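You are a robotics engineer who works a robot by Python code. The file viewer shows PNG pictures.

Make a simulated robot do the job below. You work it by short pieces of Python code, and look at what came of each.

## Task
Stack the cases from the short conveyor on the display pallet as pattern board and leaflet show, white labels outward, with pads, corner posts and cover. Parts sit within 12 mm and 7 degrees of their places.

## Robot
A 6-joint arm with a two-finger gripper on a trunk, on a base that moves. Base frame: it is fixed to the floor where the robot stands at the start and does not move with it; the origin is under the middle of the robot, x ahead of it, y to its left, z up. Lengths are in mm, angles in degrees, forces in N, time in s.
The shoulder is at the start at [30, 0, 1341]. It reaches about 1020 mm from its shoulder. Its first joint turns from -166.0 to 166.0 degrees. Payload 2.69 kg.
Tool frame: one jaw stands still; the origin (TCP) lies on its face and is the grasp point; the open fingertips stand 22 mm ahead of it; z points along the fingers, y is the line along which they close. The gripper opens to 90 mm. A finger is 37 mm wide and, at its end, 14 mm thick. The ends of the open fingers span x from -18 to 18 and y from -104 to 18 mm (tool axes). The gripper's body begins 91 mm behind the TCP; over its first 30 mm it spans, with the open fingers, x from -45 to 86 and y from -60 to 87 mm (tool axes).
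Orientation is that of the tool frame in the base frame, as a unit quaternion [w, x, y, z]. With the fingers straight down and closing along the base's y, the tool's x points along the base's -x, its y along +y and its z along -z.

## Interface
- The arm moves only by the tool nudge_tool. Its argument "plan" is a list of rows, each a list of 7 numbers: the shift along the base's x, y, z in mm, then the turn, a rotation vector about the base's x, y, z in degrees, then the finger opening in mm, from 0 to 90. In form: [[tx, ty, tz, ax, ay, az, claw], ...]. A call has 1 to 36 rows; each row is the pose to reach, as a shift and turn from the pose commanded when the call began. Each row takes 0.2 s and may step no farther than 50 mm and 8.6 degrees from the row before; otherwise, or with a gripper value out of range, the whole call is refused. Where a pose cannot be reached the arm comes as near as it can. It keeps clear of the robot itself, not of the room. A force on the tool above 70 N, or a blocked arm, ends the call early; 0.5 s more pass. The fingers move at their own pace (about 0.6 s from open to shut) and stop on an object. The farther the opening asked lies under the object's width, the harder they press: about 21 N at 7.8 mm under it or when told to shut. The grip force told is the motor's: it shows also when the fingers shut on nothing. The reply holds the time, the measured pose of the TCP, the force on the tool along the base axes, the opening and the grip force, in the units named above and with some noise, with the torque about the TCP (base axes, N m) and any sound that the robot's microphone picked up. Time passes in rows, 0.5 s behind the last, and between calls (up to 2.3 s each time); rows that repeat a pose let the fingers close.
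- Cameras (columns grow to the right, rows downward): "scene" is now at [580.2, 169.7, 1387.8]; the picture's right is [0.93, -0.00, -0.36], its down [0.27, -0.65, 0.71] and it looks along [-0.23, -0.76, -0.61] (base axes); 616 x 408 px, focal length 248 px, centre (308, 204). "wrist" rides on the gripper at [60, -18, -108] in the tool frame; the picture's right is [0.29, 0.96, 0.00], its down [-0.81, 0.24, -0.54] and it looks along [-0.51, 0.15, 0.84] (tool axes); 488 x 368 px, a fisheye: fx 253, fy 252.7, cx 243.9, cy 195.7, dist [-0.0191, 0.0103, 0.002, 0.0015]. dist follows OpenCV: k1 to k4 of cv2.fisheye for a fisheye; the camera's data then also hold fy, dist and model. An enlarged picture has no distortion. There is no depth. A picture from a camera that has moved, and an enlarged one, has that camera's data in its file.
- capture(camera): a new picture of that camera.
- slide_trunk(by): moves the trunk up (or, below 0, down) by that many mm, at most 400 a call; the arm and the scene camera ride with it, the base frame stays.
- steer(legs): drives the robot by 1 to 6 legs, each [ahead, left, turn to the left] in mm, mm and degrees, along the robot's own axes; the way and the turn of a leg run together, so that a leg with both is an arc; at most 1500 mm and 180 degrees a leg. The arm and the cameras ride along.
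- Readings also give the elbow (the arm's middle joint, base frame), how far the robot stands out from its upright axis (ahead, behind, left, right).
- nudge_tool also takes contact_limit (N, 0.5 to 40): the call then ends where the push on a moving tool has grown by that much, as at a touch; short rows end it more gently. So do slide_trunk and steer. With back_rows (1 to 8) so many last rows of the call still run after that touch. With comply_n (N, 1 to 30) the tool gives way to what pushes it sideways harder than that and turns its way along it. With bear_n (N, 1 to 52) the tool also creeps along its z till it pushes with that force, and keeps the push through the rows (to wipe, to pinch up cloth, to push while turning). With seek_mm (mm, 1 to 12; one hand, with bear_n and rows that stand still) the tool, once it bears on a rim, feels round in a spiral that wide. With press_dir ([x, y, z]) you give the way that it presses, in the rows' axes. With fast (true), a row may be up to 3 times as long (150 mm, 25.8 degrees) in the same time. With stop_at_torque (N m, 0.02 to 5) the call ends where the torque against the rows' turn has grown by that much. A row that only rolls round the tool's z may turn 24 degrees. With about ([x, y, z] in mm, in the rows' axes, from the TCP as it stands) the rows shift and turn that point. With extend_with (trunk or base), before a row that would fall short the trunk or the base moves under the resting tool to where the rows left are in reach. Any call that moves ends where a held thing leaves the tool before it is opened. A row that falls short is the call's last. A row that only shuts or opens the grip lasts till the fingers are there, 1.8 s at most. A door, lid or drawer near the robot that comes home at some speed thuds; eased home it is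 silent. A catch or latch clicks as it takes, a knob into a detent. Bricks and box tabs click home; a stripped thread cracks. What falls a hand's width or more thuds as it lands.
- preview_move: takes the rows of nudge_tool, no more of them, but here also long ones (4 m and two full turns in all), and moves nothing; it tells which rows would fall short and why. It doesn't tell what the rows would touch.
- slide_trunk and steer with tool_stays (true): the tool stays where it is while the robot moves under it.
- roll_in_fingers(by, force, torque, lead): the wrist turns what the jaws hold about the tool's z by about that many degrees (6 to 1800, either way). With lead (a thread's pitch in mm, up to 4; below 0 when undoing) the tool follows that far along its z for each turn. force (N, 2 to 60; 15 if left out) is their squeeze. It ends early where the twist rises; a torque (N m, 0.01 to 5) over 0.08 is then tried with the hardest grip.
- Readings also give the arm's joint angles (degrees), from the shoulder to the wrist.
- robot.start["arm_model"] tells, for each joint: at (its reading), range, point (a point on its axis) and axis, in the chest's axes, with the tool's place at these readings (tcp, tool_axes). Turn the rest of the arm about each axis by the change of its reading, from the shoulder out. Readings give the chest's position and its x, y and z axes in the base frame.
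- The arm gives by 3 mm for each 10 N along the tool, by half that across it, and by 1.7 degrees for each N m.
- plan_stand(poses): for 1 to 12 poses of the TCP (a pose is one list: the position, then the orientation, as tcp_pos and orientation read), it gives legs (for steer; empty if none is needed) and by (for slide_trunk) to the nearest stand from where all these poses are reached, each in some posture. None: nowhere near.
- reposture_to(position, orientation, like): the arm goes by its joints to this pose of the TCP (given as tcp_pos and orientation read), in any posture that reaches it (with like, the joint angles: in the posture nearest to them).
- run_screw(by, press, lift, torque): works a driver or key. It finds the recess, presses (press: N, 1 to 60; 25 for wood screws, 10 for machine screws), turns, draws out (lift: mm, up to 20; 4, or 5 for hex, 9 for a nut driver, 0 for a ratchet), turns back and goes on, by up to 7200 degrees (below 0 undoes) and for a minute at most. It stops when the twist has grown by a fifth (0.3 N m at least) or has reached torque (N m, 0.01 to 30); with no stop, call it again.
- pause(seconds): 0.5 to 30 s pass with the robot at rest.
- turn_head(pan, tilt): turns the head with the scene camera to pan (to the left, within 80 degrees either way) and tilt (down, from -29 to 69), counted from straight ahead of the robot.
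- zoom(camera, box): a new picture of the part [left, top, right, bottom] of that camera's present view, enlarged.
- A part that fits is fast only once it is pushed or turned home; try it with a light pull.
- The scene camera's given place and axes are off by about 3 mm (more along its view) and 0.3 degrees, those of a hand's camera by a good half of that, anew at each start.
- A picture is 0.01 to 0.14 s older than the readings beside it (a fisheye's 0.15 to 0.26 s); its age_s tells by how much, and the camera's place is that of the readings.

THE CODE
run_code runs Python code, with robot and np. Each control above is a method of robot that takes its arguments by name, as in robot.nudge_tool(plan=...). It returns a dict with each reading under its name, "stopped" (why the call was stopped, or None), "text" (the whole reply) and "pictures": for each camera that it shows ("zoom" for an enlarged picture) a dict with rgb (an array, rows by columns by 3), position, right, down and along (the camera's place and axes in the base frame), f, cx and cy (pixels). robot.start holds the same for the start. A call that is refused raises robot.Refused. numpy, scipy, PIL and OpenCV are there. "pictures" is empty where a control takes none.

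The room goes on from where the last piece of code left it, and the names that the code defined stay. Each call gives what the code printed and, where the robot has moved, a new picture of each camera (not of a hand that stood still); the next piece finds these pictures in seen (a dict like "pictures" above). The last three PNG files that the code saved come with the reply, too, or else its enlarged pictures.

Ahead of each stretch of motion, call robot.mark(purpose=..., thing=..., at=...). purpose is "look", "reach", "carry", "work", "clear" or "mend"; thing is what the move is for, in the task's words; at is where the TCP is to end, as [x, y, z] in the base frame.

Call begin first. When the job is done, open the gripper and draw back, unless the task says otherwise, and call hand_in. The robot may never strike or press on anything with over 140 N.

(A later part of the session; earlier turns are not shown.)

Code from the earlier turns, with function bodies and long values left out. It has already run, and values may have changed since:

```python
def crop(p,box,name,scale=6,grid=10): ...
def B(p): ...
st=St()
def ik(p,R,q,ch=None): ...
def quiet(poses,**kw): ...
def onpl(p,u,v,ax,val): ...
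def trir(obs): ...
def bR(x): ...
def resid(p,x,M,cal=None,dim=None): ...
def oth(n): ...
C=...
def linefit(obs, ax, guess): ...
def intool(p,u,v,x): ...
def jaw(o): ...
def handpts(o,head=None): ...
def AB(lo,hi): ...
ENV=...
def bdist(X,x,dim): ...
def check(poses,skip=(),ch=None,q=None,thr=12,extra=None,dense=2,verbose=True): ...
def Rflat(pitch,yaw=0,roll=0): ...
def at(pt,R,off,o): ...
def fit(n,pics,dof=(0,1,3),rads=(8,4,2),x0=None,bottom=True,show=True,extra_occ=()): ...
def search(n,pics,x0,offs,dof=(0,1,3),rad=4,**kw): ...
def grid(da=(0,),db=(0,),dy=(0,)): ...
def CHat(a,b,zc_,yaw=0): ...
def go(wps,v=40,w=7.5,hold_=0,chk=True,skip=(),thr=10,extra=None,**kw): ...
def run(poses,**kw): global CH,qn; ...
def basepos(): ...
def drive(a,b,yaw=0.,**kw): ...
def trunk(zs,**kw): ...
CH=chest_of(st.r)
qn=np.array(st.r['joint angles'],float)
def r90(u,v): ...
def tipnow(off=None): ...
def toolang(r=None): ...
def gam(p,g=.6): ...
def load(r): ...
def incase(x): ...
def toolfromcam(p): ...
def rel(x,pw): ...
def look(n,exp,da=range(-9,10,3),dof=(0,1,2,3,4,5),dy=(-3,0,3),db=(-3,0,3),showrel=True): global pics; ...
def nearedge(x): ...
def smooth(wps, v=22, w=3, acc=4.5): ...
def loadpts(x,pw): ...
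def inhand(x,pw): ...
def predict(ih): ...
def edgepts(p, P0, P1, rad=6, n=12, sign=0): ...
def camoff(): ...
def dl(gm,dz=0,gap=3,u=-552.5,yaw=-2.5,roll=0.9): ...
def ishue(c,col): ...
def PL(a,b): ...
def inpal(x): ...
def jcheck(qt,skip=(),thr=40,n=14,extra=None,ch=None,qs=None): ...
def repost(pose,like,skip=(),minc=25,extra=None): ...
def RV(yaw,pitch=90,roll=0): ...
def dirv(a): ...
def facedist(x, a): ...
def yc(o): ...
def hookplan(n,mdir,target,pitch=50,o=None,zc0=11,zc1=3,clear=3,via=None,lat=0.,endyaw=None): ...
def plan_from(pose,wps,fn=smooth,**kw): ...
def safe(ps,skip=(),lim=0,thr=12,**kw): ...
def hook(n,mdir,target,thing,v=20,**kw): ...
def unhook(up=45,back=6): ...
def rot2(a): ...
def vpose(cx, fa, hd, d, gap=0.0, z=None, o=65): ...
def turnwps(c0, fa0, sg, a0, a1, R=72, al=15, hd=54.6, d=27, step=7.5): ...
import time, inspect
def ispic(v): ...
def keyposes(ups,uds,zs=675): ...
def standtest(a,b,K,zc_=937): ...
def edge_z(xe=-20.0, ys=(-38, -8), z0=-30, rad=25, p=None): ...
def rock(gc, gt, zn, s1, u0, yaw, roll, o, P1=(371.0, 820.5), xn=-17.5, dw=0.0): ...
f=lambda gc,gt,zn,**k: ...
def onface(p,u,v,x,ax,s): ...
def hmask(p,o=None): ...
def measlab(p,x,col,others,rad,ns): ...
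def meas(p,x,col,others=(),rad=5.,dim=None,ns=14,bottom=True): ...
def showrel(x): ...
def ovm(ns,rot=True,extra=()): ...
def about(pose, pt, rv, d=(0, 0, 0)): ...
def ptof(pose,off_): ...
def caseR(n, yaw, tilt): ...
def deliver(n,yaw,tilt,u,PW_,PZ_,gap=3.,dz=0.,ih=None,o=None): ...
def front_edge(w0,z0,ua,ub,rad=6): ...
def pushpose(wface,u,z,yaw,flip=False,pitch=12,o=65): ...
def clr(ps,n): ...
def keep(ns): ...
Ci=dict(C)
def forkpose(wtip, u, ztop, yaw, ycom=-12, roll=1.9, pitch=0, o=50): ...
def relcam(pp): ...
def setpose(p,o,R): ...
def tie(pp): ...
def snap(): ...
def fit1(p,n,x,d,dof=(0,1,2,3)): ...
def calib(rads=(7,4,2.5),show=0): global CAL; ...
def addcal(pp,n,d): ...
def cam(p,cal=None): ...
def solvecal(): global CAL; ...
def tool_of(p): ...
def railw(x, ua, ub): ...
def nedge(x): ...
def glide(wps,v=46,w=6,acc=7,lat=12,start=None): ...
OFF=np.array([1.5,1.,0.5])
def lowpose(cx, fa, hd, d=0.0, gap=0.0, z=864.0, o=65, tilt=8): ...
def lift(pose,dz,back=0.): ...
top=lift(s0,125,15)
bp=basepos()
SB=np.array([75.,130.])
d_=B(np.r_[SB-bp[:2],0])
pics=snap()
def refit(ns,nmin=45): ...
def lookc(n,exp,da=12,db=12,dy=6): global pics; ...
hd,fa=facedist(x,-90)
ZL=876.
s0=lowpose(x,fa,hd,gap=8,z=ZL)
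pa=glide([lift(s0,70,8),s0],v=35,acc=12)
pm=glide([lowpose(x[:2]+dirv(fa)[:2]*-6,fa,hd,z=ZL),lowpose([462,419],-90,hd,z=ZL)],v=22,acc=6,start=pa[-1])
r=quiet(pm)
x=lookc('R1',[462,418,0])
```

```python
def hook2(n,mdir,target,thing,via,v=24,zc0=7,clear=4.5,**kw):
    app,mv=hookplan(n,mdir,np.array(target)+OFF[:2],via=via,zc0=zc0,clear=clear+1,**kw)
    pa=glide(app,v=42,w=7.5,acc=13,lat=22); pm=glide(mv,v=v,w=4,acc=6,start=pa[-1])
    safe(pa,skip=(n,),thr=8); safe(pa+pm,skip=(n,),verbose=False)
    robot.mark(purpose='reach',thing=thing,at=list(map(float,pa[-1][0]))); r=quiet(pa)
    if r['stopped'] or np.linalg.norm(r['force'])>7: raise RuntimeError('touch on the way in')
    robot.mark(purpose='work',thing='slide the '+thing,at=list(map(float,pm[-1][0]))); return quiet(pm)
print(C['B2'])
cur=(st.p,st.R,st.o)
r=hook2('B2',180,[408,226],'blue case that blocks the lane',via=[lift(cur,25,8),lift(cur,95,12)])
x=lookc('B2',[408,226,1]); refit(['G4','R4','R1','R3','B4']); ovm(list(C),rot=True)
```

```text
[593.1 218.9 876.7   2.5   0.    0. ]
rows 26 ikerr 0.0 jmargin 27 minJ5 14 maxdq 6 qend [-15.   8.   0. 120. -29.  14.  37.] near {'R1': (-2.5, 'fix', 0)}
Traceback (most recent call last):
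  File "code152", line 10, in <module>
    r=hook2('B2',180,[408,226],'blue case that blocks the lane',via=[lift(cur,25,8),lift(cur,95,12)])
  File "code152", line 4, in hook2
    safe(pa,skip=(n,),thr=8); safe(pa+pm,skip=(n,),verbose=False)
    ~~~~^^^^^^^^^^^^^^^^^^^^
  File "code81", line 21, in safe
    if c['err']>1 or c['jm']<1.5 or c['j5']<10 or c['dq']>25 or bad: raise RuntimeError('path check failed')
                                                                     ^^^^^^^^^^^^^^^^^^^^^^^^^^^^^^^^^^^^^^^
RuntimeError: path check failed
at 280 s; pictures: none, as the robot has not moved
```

```python
def safe2(ps,k=2,**kw):
    q=qn
    for p,R,o in ps[:k+1]: q,e=ik(p,R,q)
    return safe(ps[k:],ch=CH,q=q,**kw)
exec(inspect.getsource(hook2).replace("safe(pa,skip","safe2(pa,skip").replace("safe(pa+pm,","safe2(pa+pm,"))
r=hook2('B2',180,[408,226],'blue case that blocks the lane',via=[lift(cur,25,8),lift(cur,95,12)])
x=lookc('B2',[408,226,1]); refit(['G4','R4','R1','R3','B4']); ovm(list(C),rot=True)
```

```text
rows 24 ikerr 0.0 jmargin 27 minJ5 14 maxdq 6 qend [-15.   8.   0. 120. -29.  14.  37.] near {'R1': (6.4, 'fix', 0)}
tcp [659.6 256.6 950.8] cmd [659.1 254.7 951.2] F [ 0.6  0.2 -0.4] T [ 17. -11.   0.] o 64.9 g 0.1 
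tcp [476.5 261.5 952. ] cmd [471.5 260.1 948.1] F [ 7.9 -1.6  8.1] T [-182. -132. -150.] o 64.9 g 0.1 
B2 [413.5 239.1 876.7  -1.4   0.    0. ] n [3, 10] med 0.03 inl 1.0
G4 [757.2 215.9   1.4] 52 |
at 288 s; pictures: scene, wrist, a.png, b.png
```

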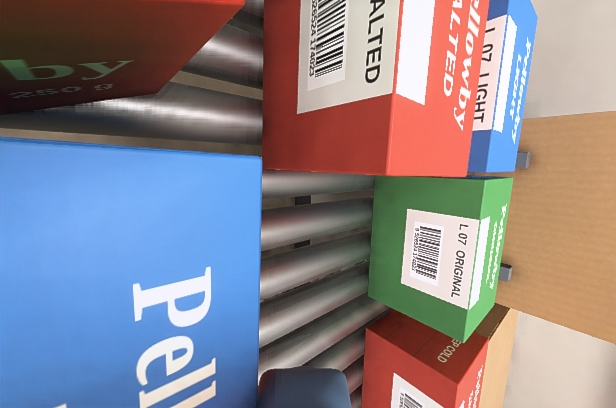

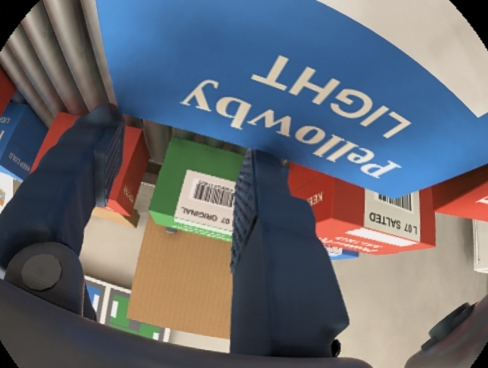

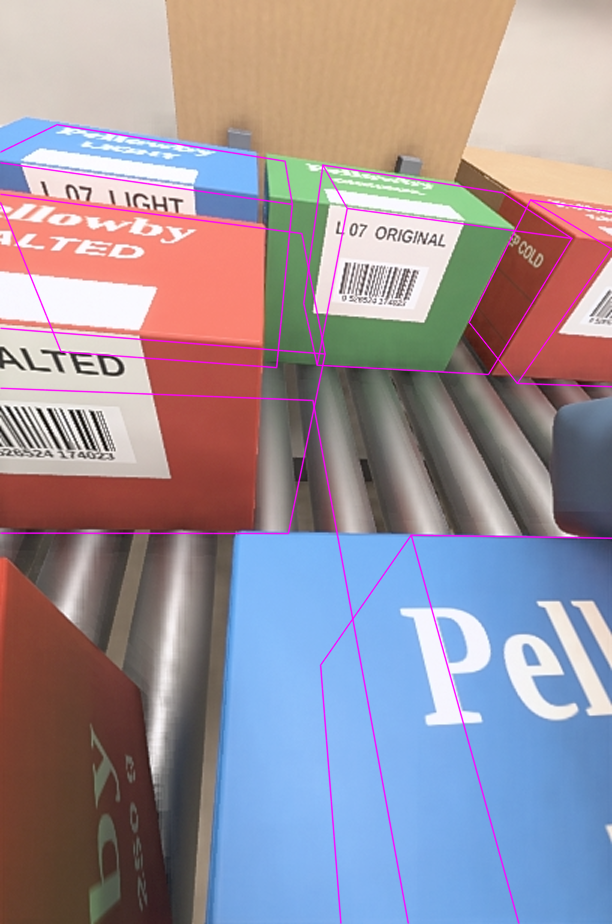

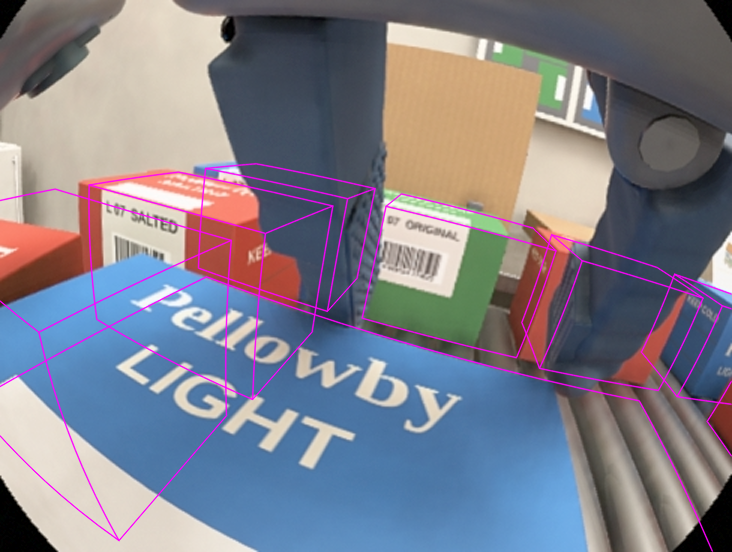

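```python
def wide(ns,db=range(-48,61,4),da=(-8,-4,0,4,8),dy=(-4,0,4)):
    for n in ns: search(n,pics,C[n],grid(da,db,dy),dof=(0,1,3))
C['G4']=Ci['G4'].copy(); C['B2']=np.array([413.5,265,876.7,-1.4,0,0])
for n,d in [('G4',35),('R4',15),('B4',15),('R3',20)]: C[n][1]+=d
wide(['B2','G4','R4','B4','R3','R1'],db=range(-28,29,4),da=(-4,0,4)); ovm(list(C),rot=True)
```

```text
B2 [414.4 276.2 876.7  -1.5   0.    0. ] n [4, 15] med 0.04 inl 1.0
G4 [755.9 261.8 876.7  -0.8   0.    0. ] n [63, 57] med 0.22 inl 0.86
R4 [594.7 432.2 876.7  -1.    0.    0. ] n [24, 22] med 0.21 inl 0.84
B4 [759.8 434.7 876.7   0.4   0.    0. ] n [32, 10] med 0.15 inl 0.93
R3 [759.5  47.7 876.7   0.4   0.    0. ] n [49, 38] med 0.36 inl 0.88
R1 [459.9 436.  876.7  -1.8   0.    0. ] n [4] med 0.05 inl 1.0
at 288 s; pictures: a.png, b.png
```

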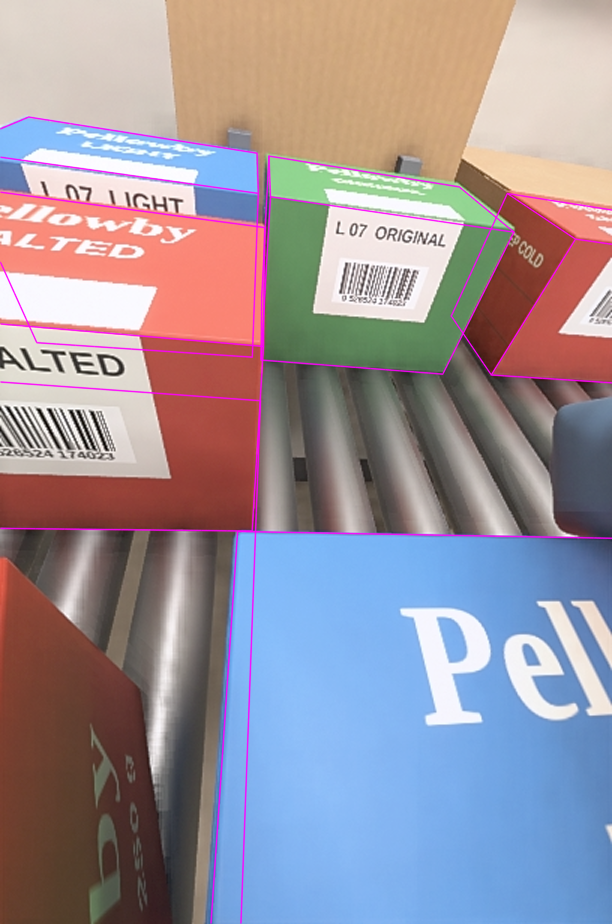

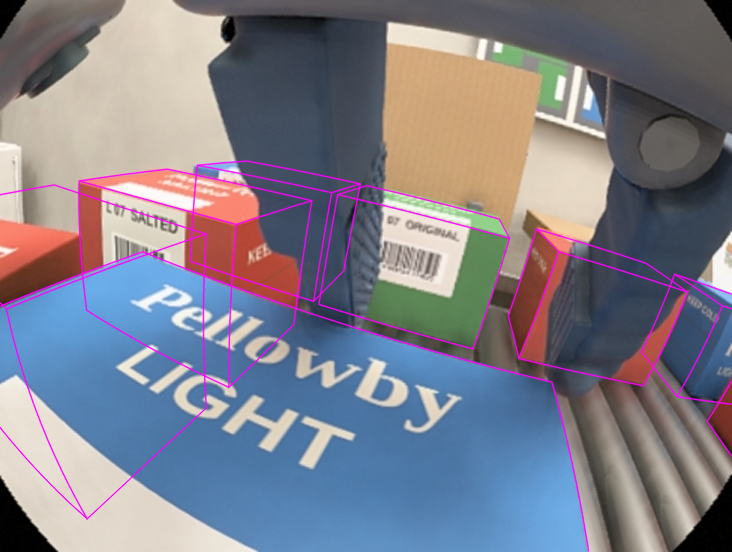

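```python
sc,wr=pics
def r15(x_,y_): return (616-(y_+.5)/1.5-.5+0,(x_+.5)/1.5-.5)
def w15(x_,y_): return (488-(x_+.5)/1.5-.5,368-(y_+.5)/1.5-.5)
print('top corner',onpl(sc,*r15(8,560),2,935),'bottom corner',onpl(sc,*r15(143,690),2,818.4),'bottom edge',onpl(sc,*r15(172,920),2,818.4))
print('wrist top',[onpl(wr,*w15(*q),2,935) for q in [(80,237),(35,228),(0,232),(85,268)]])
crop(wr,[380,150,488,260],'a.png',scale=6,grid=10); crop(sc,[0,0,280,170],'b.png',scale=3,grid=20)
```

```text
top corner [465.5 396.3 935. ] bottom corner [464.9 394.4 818.4] bottom edge [402.2 374.3 818.4]
wrist top [array([461.8, 393.3, 935. ]), array([451.8, 423.6, 935. ]), array([434.4, 432.5, 935. ]), array([442. , 360.9, 935. ])]
at 288 s; pictures: a.png, b.png
```

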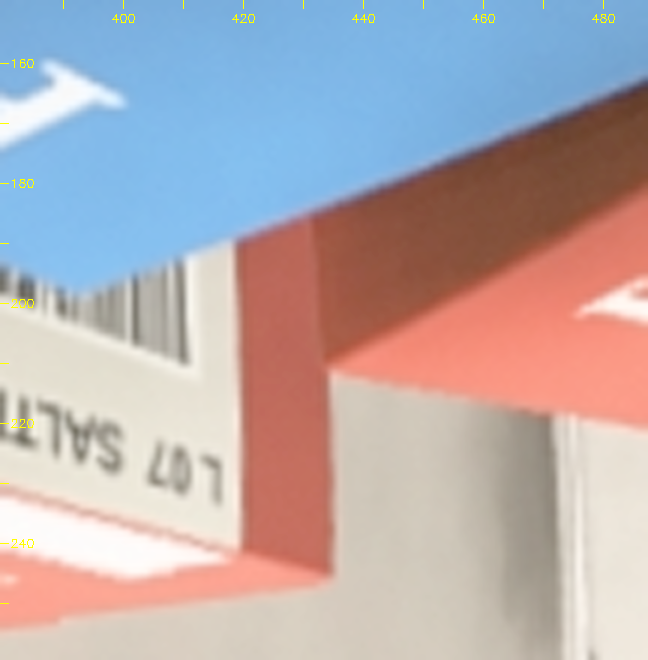

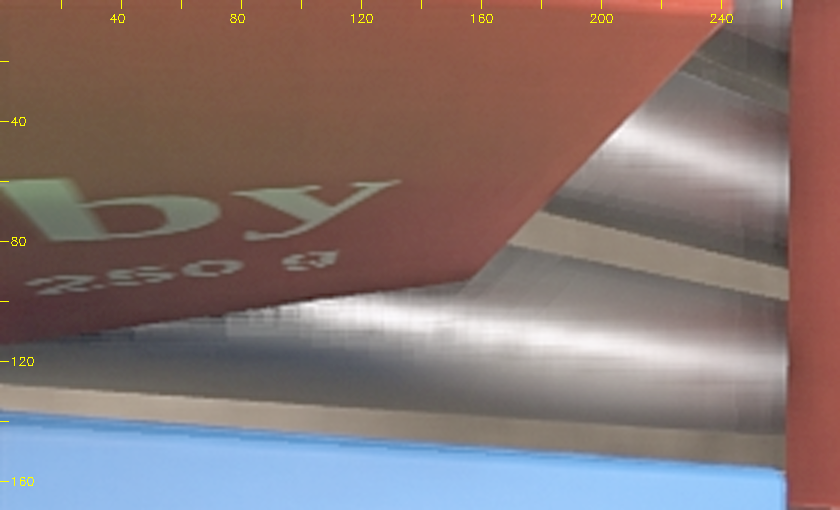

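```python
C['R1']=np.array([370.2,422,876.7,-72,0,0]); fit('R1',pics,rads=(6,3,2))
ENV['stopB'][0][1]=521.
def lowpose(cx,fa,hd,d=0.,gap=0.,z=876.,o=65,tilt=8,side=1):
    e=np.array([cx[0],cx[1],z])+dirv(fa)*(hd+gap)+dirv(fa+90)*d
    R=Rflat(90+tilt,fa+1.1) if side>0 else Rflat(90-tilt,fa-180-1.1)
    return at(e+OFF,R,np.array([16.7*side,yc(o),17.]),o)
def up(pose,dz,dv=(0,0,0)): return (pose[0]+B(np.array(dv,float)+[0,0,dz]),pose[1],pose[2])
x=C['R1']; hd,fa=facedist(x,190); print(hd,fa)
s0=lowpose(x,fa,hd,gap=14,side=-1); top=up(s0,110,dirv(fa)*5)
pa=glide(unhook(up=50,back=8)+[up(top,10,[60,-50,0]),top],v=42,w=7.5,acc=12,lat=22)
safe2(pa,thr=15)
pb=glide([s0],start=pa[-1]); check(pa+pb,skip=('B2',),thr=25)
robot.mark(purpose='mend',thing='red case swung round near the roller ends',at=list(map(float,s0[0]))); r=quiet(pa)
pics=snap(); wide(['R1','B2'],db=range(-8,9,4),da=range(-8,9,4),dy=(-3,0,3)); refit(['R4','G4']); print(camoff()); ovm(list(C),rot=True)
```

```text
R1 [369.8 421.1 876.7 -71.3   0.    0. ] n [19, 12] med 0.12 inl 1.0
82.3 198.6571532450344
rows 12 ikerr 0.0 jmargin 7 minJ5 27 maxdq 9 qend [-68. -15.   0. 127.  -7.  63.  53.] near {}
rows 22 ikerr 0.0 jmargin 3 minJ5 22 maxdq 9 qend [-67.  -7.   0. 139.  -9.  44.  56.] near {'R1': (9.2, 'fix', 21)}
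tcp [ 250.   415.4 1000.3] cmd [ 247.4  415.1 1001. ] F [ 0.1  0.  -0.2] T [-36.  -0.  20.] o 64.9 g 0.1 
R1 [371.6 421.9 876.7 -71.1   0.    0. ] n [87, 58] med 0.58 inl 0.8
B2 [415.6 274.7 876.7   0.1   0.    0. ] n [32] med 0.1 inl 0.91
R4 [598.3 432.8  -0.4] 75 | 
[-3.7 -1.  -0.9]
at 292 s; pictures: scene, wrist, a.png, b.png
```

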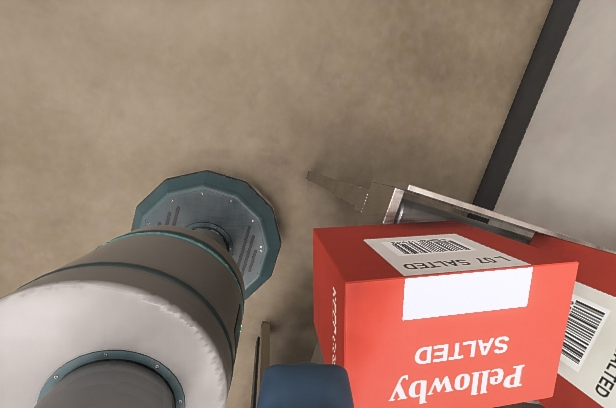

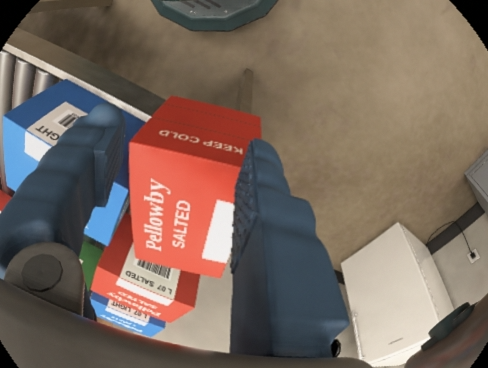

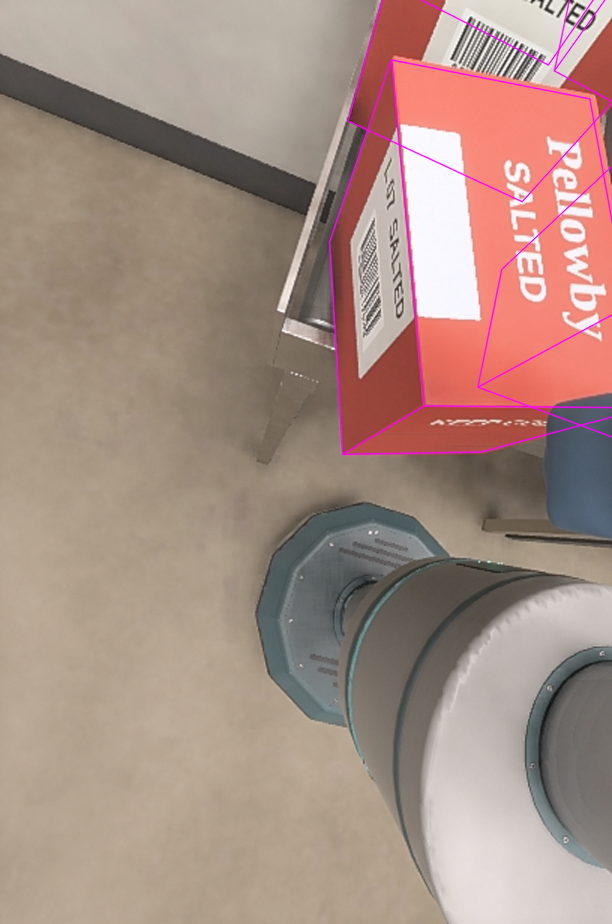

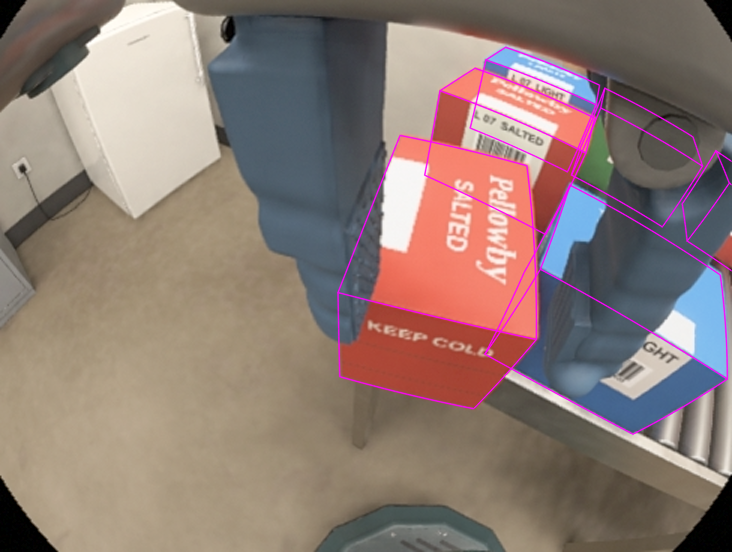

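```python
x=C['R1']; hd,fa=facedist(x,190); OFF=np.array([-1.,0,0.])
s0=lowpose(x,fa,hd,gap=10,side=-1,z=882)
pa=glide([up(s0,60,dirv(fa)*4),s0],v=35,acc=12)
pm=glide([lowpose(x,fa,hd,side=-1,z=882),lowpose([398,431],195,hd,side=-1,z=882),lowpose([425,442],187,hd,side=-1,z=882),lowpose([447,450],180,hd,side=-1,z=882)],v=16,w=3,acc=5,start=pa[-1])
safe(pa,thr=15); safe(pa+pm,skip=('R1',),thr=15)
r=quiet(pa); assert np.linalg.norm(r['force'])<4
robot.mark(purpose='mend',thing='push the red case back onto the rollers',at=list(map(float,pm[-1][0]))); r=quiet(pm)
pb=glide([up(pm[-1],20,[-10,0,0]),up(pm[-1],110,[-14,-10,0])],v=40,acc=13); r=quiet(pb)
x=lookc('R1',[447,450,-90]); refit(['B2','R4','G4'],nmin=25); ovm(list(C),rot=True)
```

```text
rows 6 ikerr 0.0 jmargin 9 minJ5 45 maxdq 5 qend [-66.  -7.   0. 138.  -8.  45.  54.] near {'R1': (7.9, 'fix', 5)}
rows 17 ikerr 0.0 jmargin 9 minJ5 44 maxdq 5 qend [-59.   7.   0. 122.  -9.  48.  66.] near {}
tcp [257.7 418.1 896.3] cmd [255.3 417.3 896.5] F [-0.2 -0.1 -0.1] T [ 8. -5. 10.] o 64.9 g 0.0 
tcp [346.5 484.1 895.1] cmd [345.4 483.1 896.5] F [-4.5 -0.4  0.3] T [ -64.   66. -170.] o 64.9 g 0.2 
tcp [ 331.9  475.5 1005. ] cmd [ 331.4  473.1 1006.5] F [-0.5  0.5 -0.1] T [33. 14. 10.] o 64.9 g 0.1 
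R1 [448.9 452.2 876.7 -90.    0.    0. ] n [93, 62] med 0.33 inl 0.92
B2 [412.4 275.1  -0.4] 43 | R4 [596.6 429.4  -1.1] 67 |
at 299 s; pictures: scene, wrist, a.png, b.png
```

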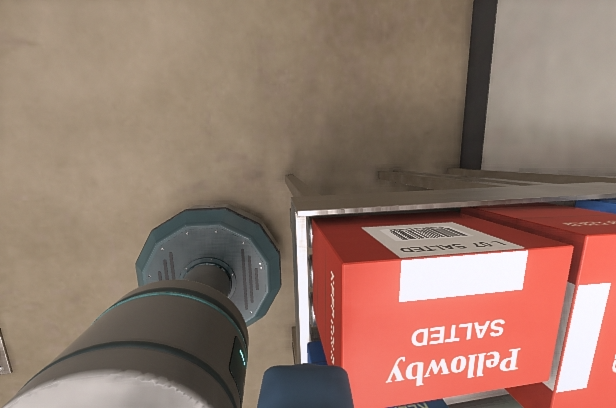

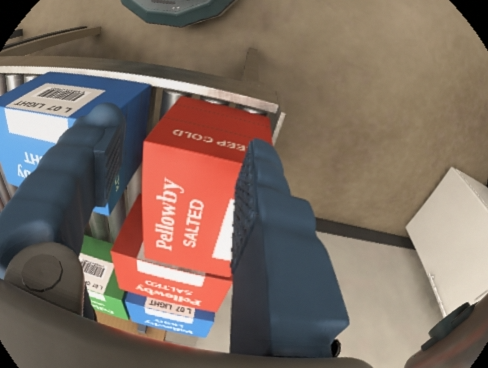

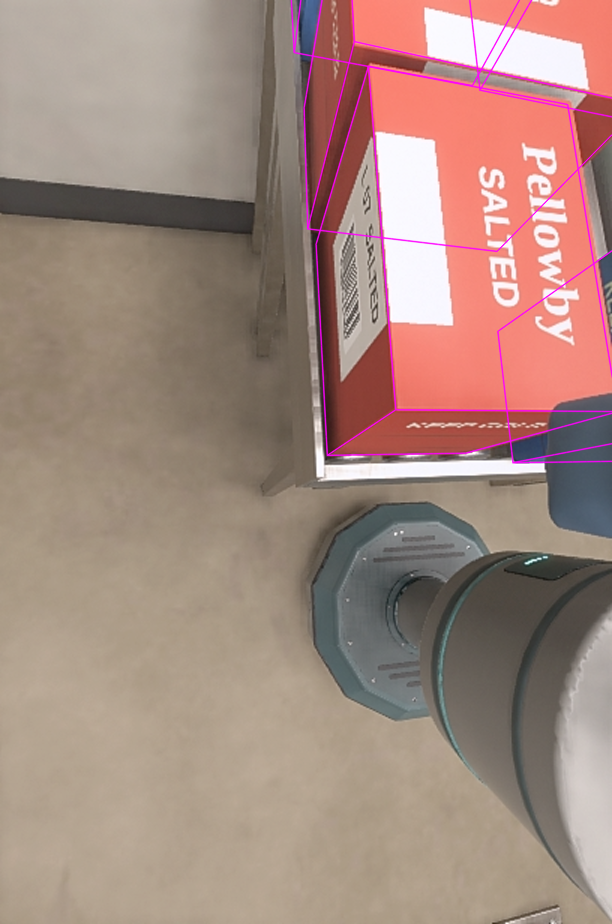

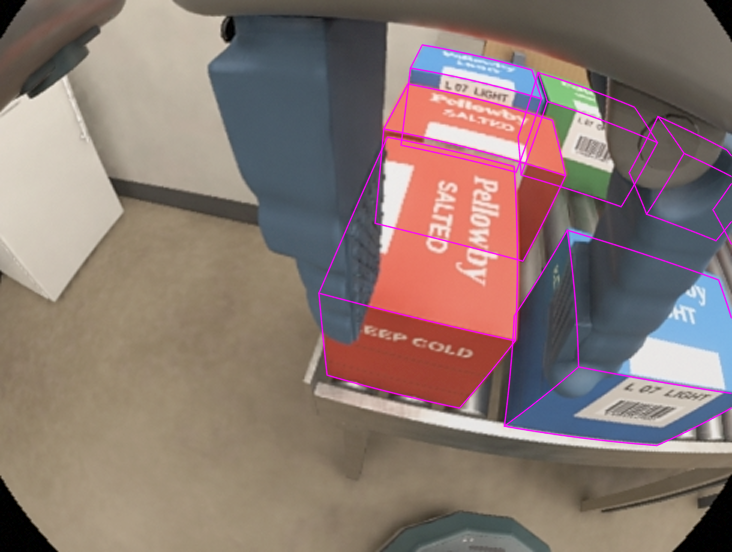

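```python
C['B2']=np.array([413.5,275,876.7,-0.4,0,0]); C['R4']=np.array([596.5,431,876.7,-0.8,0,0]); OFF=np.array([0.5,0.5,0.])
r=hook2('B2',-90,[418,34],'blue case that blocks the lane',via=None,zc0=9,clear=3,v=26)
pb=glide(unhook(up=70,back=8),v=40,acc=13); robot.mark(purpose='clear',thing='blue case',at=list(map(float,pb[-1][0]))); r=quiet(pb)
x=lookc('B2',[418,34,0]); C['G4'][1]=150; C['R3'][1]=-15; wide(['G4','R3'],db=range(-32,33,4),da=(-4,0,4)); ovm(list(C),rot=False)
```

```text
rows 17 ikerr 0.0 jmargin 9 minJ5 43 maxdq 16 qend [ -16.   -8.    0.  138.   52.   52. -110.] near {}
tcp [388.9 370.8 953.6] cmd [386.6 367.7 952.7] F [ 0.2 -0.2 -0.1] T [-13. -39. -10.] o 55.7 g 0.0 
tcp [391.4 126.6 950.6] cmd [390.9 124.4 948.1] F [-0.2  4.7 10.3] T [-40.  86.  40.] o 55.7 g 0.1 
tcp [ 393.   133.8 1017.9] cmd [ 390.6  132.4 1018.1] F [-0.6 -0.3 -0.6] T [-36.  36.   0.] o 55.7 g 0.0 
B2 [417.9  38.8 876.7   1.6   0.    0. ] n [42, 15] med 0.14 inl 0.98
G4 [746.1 138.7 876.7  -9.8   0.    0. ] n [13] med 0.19 inl 0.88
R3 not seen
at 309 s; pictures: scene, wrist, a.png, b.png
```

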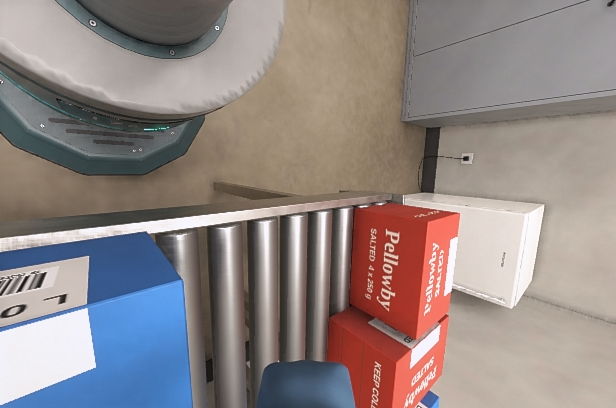

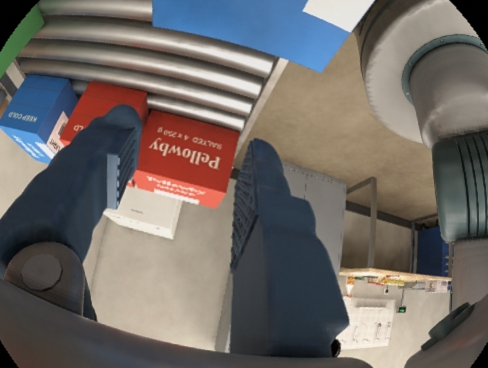

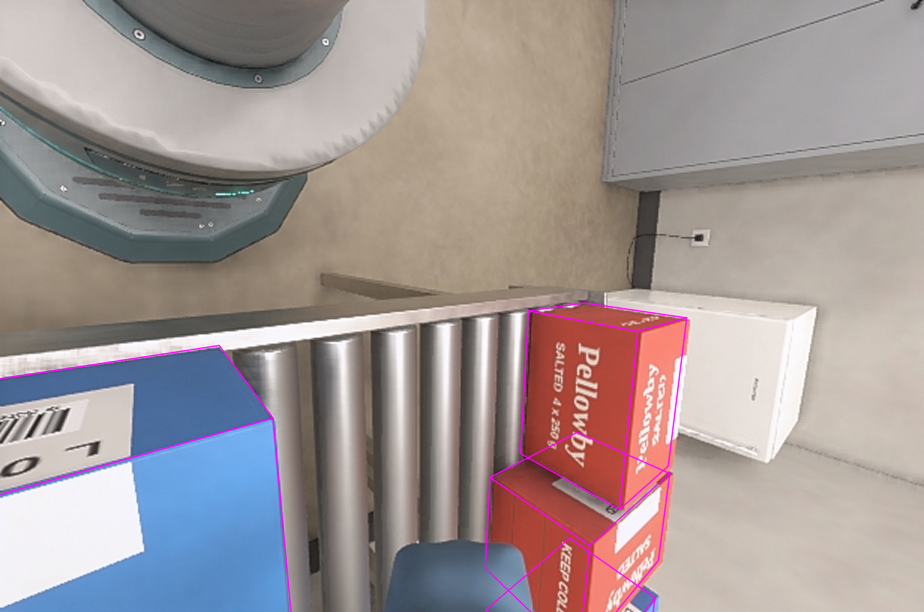

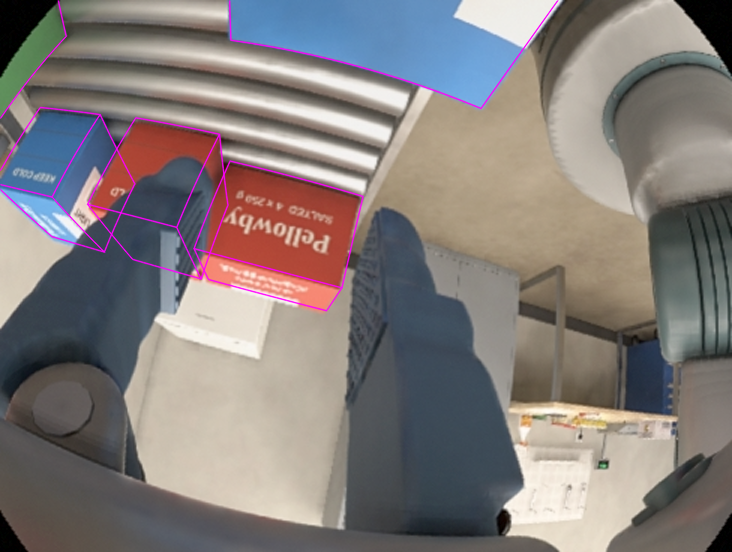

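```python
C['G4']=np.array([752,139,876.7,0,0,0.]); C['R3']=np.array([755,-28,876.7,0,0,0.]); C['B3']=np.array([754,-193,876.7,182,0,0.])
pe=at([745,139,1015],Rflat(56,1.8),np.array([16.8,yc(65),9]),65)
pa=glide([at([560,130,1040],Rflat(62,45),np.array([16.8,yc(65),9]),60),pe],v=42,w=7.5,acc=12,lat=22)
safe2(pa,thr=15)
robot.mark(purpose='reach',thing='last green case',at=list(map(float,B([820,172,951])))); r=quiet(pa)
pics=snap(); wide(['G4','R3','B3'],db=range(-24,25,4),da=(-6,-3,0,3,6),dy=(-6,-3,0,3,6)); refit(['B4','R4','R2']); print(camoff()); ovm(list(C),rot=True)
```

```text
rows 14 ikerr 0.0 jmargin 22 minJ5 36 maxdq 12 qend [-4. 16.  0. 94. -2. 36.  3.] near {}
tcp [ 754.1  173.9 1032.5] cmd [ 752.9  172.  1031.9] F [-0.  -0.6  0.8] T [-11.  19. -20.] o 65.0 g 0.1 
G4 [756.3 139.5 876.7   0.7   0.    0. ] n [66, 39] med 0.24 inl 1.0
R3 [760.5 -28.9 876.7   0.8   0.    0. ] n [14] med 0.02 inl 1.0
B3 not seen
B4 [752.9 433.1   0.9] 109 | R4 not seen
R2 not seen

[-2.5 -1.6 -0.5]
at 313 s; pictures: scene, wrist, a.png, b.png
```

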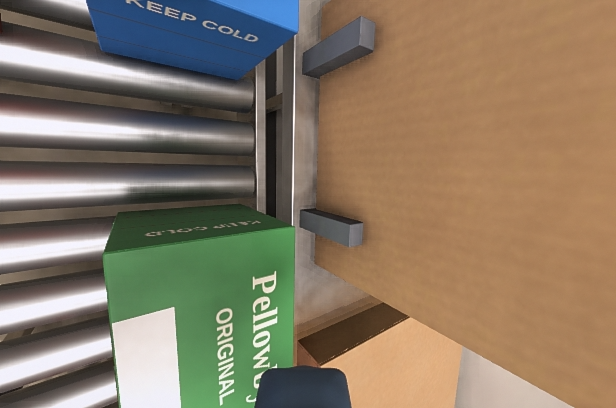

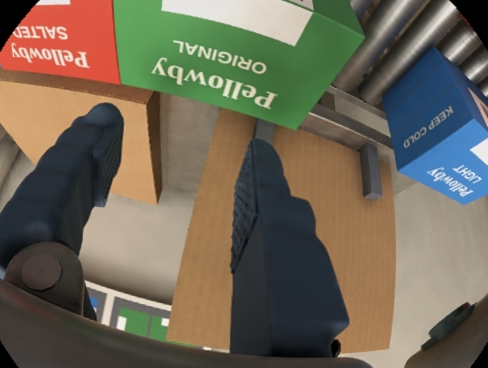

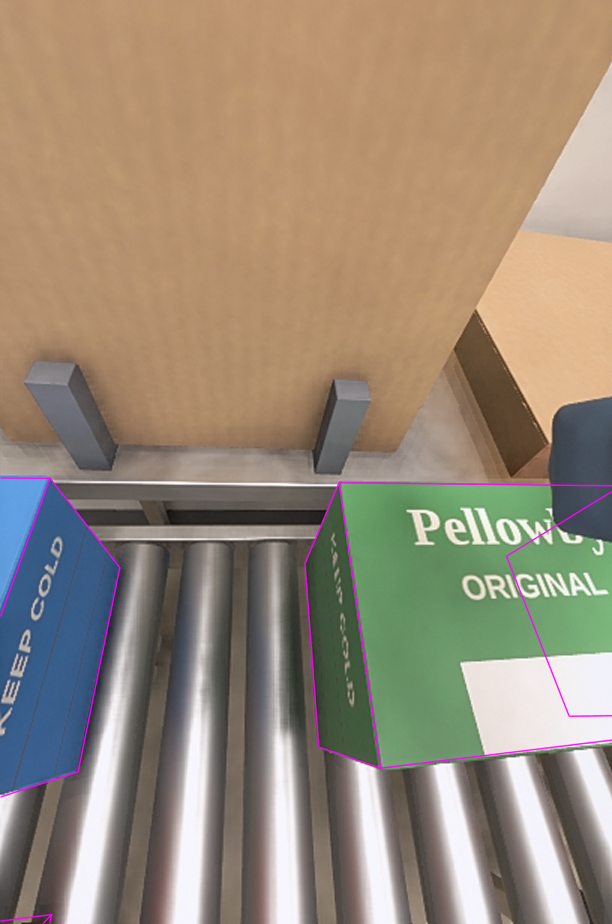

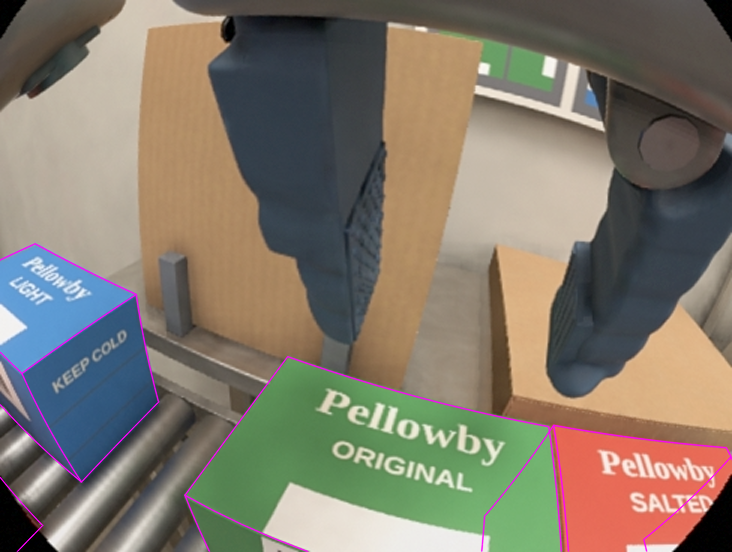

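```python
PB=list(pics); sc,wr=pics; keep(['G4','B4','R3'])
print('cover far-left top',trir([(sc,*r15(475,312)),(wr,*w15(497,245))]))
print('cover near-left bottom',onpl(sc,*r15(513,476),2,860),'far-left bottom',onpl(sc,*r15(453,349),2,860))
print('cover near-left top',onpl(wr,*w15(513,397),2,920),onpl(wr,*w15(731,432),2,920))
print('peg top',trir([(sc,*r15(53,372)),(wr,*w15(173,256))]),'peg foot',trir([(sc,*r15(110,469)),(wr,*w15(181,339))]))
print('pad bottom right',onpl(sc,*r15(399,452),2,860),'pad bottom left',onpl(sc,*r15(3,440),2,860))
print('bench edge',onpl(sc,*r15(200,483),2,860))
for q in [(148,28),(482,42)]: print('pad top',[onpl(wr,*w15(*q),0,w_) for w_ in(880,900)])
crop(wr,[120,50,250,230],'a.png',scale=5,grid=20); crop(sc,[260,190,470,408],'b.png',scale=4,grid=20)
```

```text
cover far-left top (array([924.7, 118.4, 980.5]), [array([17.5, 16.3]), array([ 10.7, -11.9])])
cover near-left bottom [865.2  53.9 860. ] far-left bottom [1021.8   58.   860. ]
cover near-left top [850.2  74.  920. ] [ 853.9 -158.1  920. ]
peg top (array([871.7, 368. , 936.8]), [array([-0.1, -0.1]), array([-0.,  0.])]) peg foot (array([866.7, 362.3, 851.2]), [array([-0.8, -0.6]), array([-0.5,  0.3])])
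pad bottom right [885.2 147.1 860. ] pad bottom left [883.2 430.7 860. ]
bench edge [852.5 298.5 860. ]
pad top [array([ 880. ,  418.9, 1132.7]), array([ 900. ,  441.8, 1136.6])]
pad top [array([ 880. ,  154.4, 1133.8]), array([ 900. ,  154.5, 1137.8])]
at 313 s; pictures: a.png, b.png
```

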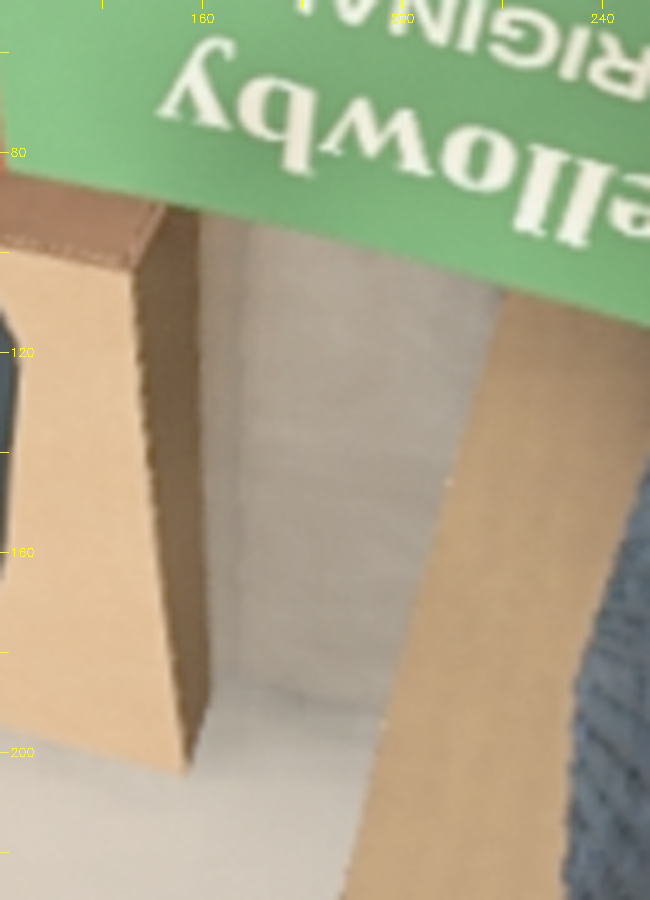

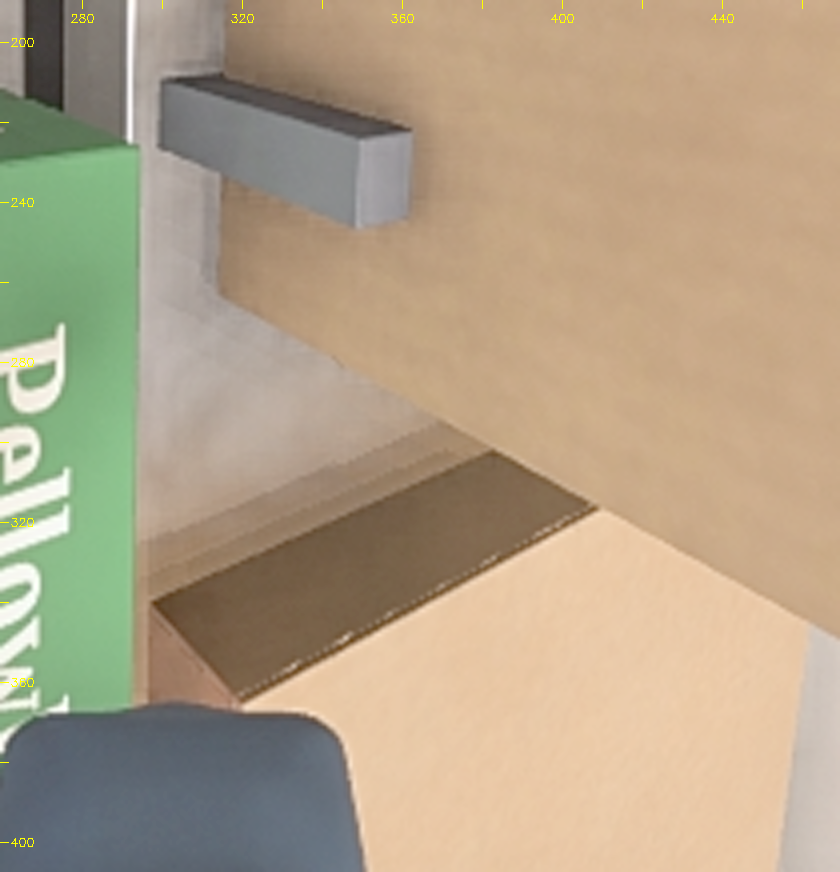

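```python
print(trir([(sc,319,365),(wr,146,103.5)]))
ENV['pads']=(np.array([901.,291,998,0,0,0]),np.array([76.,288,280])); ENV['cover']=(np.array([1020.,-97,890,0,0,0]),np.array([320.,320,62])); ENV['bench']=(np.array([1124.,-20,841,0,0,0]),np.array([552.,1240,42]))
C['R3']=np.array([759,-27,876.7,0.8,0,0.]); OFF=np.array([-1.,-0.5,0])
app,mv=hookplan('G4',180,[566,215],zc0=7,clear=5)
mid=at(np.array([690+54.5-1,150,935]),Rflat(50,1.8),np.array([16.8,yc(65),3]),65)
pa=glide(app,v=40,acc=12,lat=22); pm=glide([mv[0],mid,mv[1]],v=22,w=4,acc=6,start=pa[-1])
safe(pa,skip=('G4',),thr=20); safe(pa+pm,skip=('G4',),thr=20)
r=quiet(pa); assert np.linalg.norm(r['force'])<7
robot.mark(purpose='work',thing='slide the last green case forward',at=list(map(float,pm[-1][0]))); r=quiet(pm)
x=lookc('G4',[568,210,0],db=40); ovm(list(C),rot=True)
```

```text
(array([850.9,  75.2, 920.6]), [array([-0., -0.]), array([-0.,  0.])])
rows 7 ikerr 0.0 jmargin 54 minJ5 21 maxdq 5 qend [-3. 27.  0. 92. -1. 21.  2.] near {'pads': (11.0, 'fix', 4)}
rows 21 ikerr 0.0 jmargin 22 minJ5 14 maxdq 7 qend [-17.   4.   0. 125. -40.  15.  51.] near {'pads': (11.0, 'fix', 4)}
tcp [824.1 173.6 950. ] cmd [822.8 173.2 951.2] F [-0.5  0.5  0.4] T [  6. -28.  10.] o 65.0 g 0.1 
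tcp [630.8 250.4 948.6] cmd [628.2 248.9 948.1] F [ 5.2 -0.9  5. ] T [-194.   -5.  170.] o 65.0 g 0.4 
G4 [569.1 207.6 876.7   3.    0.    0. ] n [23, 20] med 0.4 inl 0.96
at 317 s; pictures: scene, wrist, a.png, b.png
```

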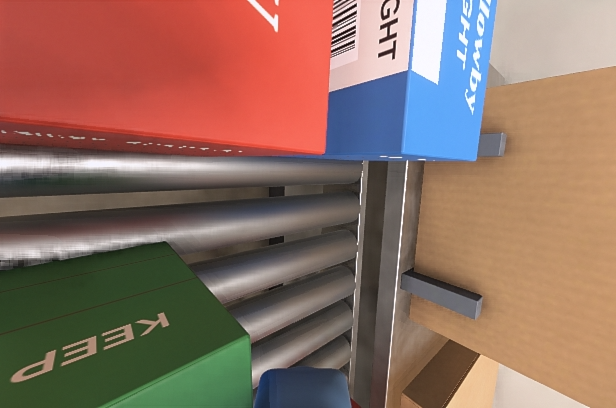

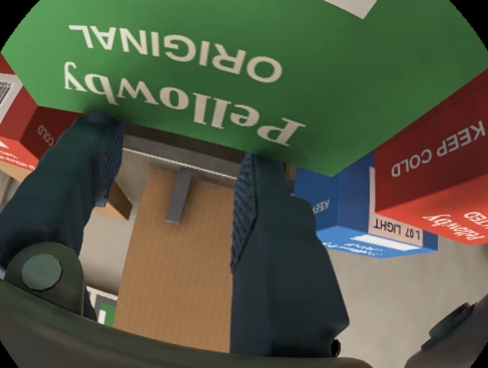

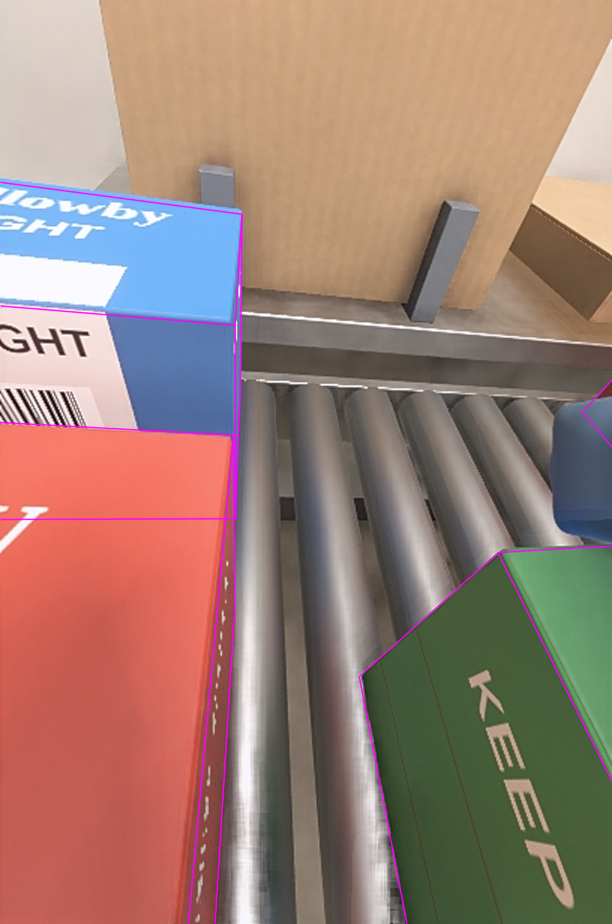

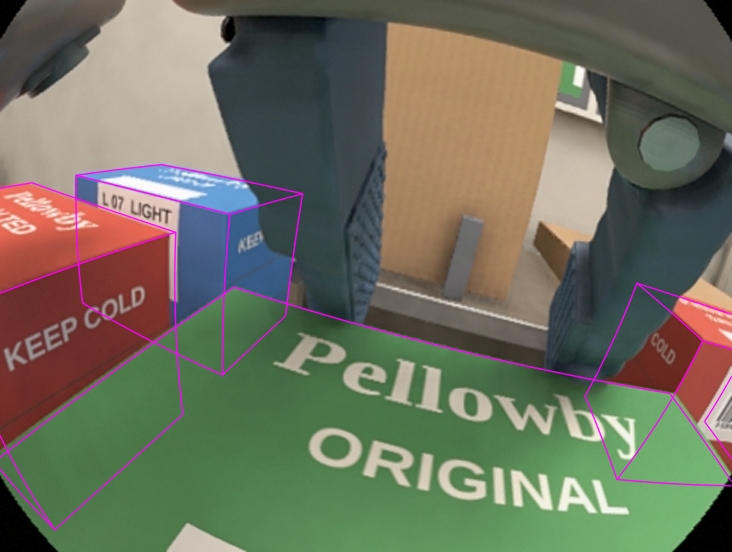

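```python
x=C['G4']; hd,fa=facedist(x,180)
s0=lowpose(x,fa,hd,d=20,gap=9,side=-1); top=up(s0,100,dirv(fa)*4)
pa=glide(unhook(up=42,back=6)+[top],v=42,w=7.5,acc=12,lat=22); safe2(pa,thr=15)
robot.mark(purpose='reach',thing='last green case',at=list(map(float,s0[0]))); r=quiet(pa)
pics=snap(); wide(['B2','G4','R3'],db=range(-24,41,4),da=(-8,-4,0,4,8),dy=(-6,-3,0,3,6)); refit(['B4','R4','R2','R1']); print(camoff()); ovm(list(C),rot=True)
```

```text
rows 9 ikerr 0.0 jmargin 26 minJ5 20 maxdq 9 qend [-13.  -6.   0. 121.  -2.  58.  12.] near {}
tcp [482.6 218.1 991. ] cmd [481.7 215.6 990.5] F [-0.5 -0.  -0.2] T [ 17. -11.  10.] o 65.0 g 0.0 
B2 [418.   32.9 876.7   1.7   0.    0. ] n [13, 30] med 0.19 inl 0.96
G4 [567.4 207.  876.7   2.4   0.    0. ] n [92, 43] med 0.17 inl 0.97
R3 [768.  -32.  876.7   7.6   0.    0. ] n [10, 9] med 0.15 inl 0.95
R4 [593.4 430.5  -0.9] 117 | R1 [448.9 452.1 -90.2] 80 | 
[-1.8 -2.6 -0.8]
at 320 s; pictures: scene, wrist, a.png, b.png
```

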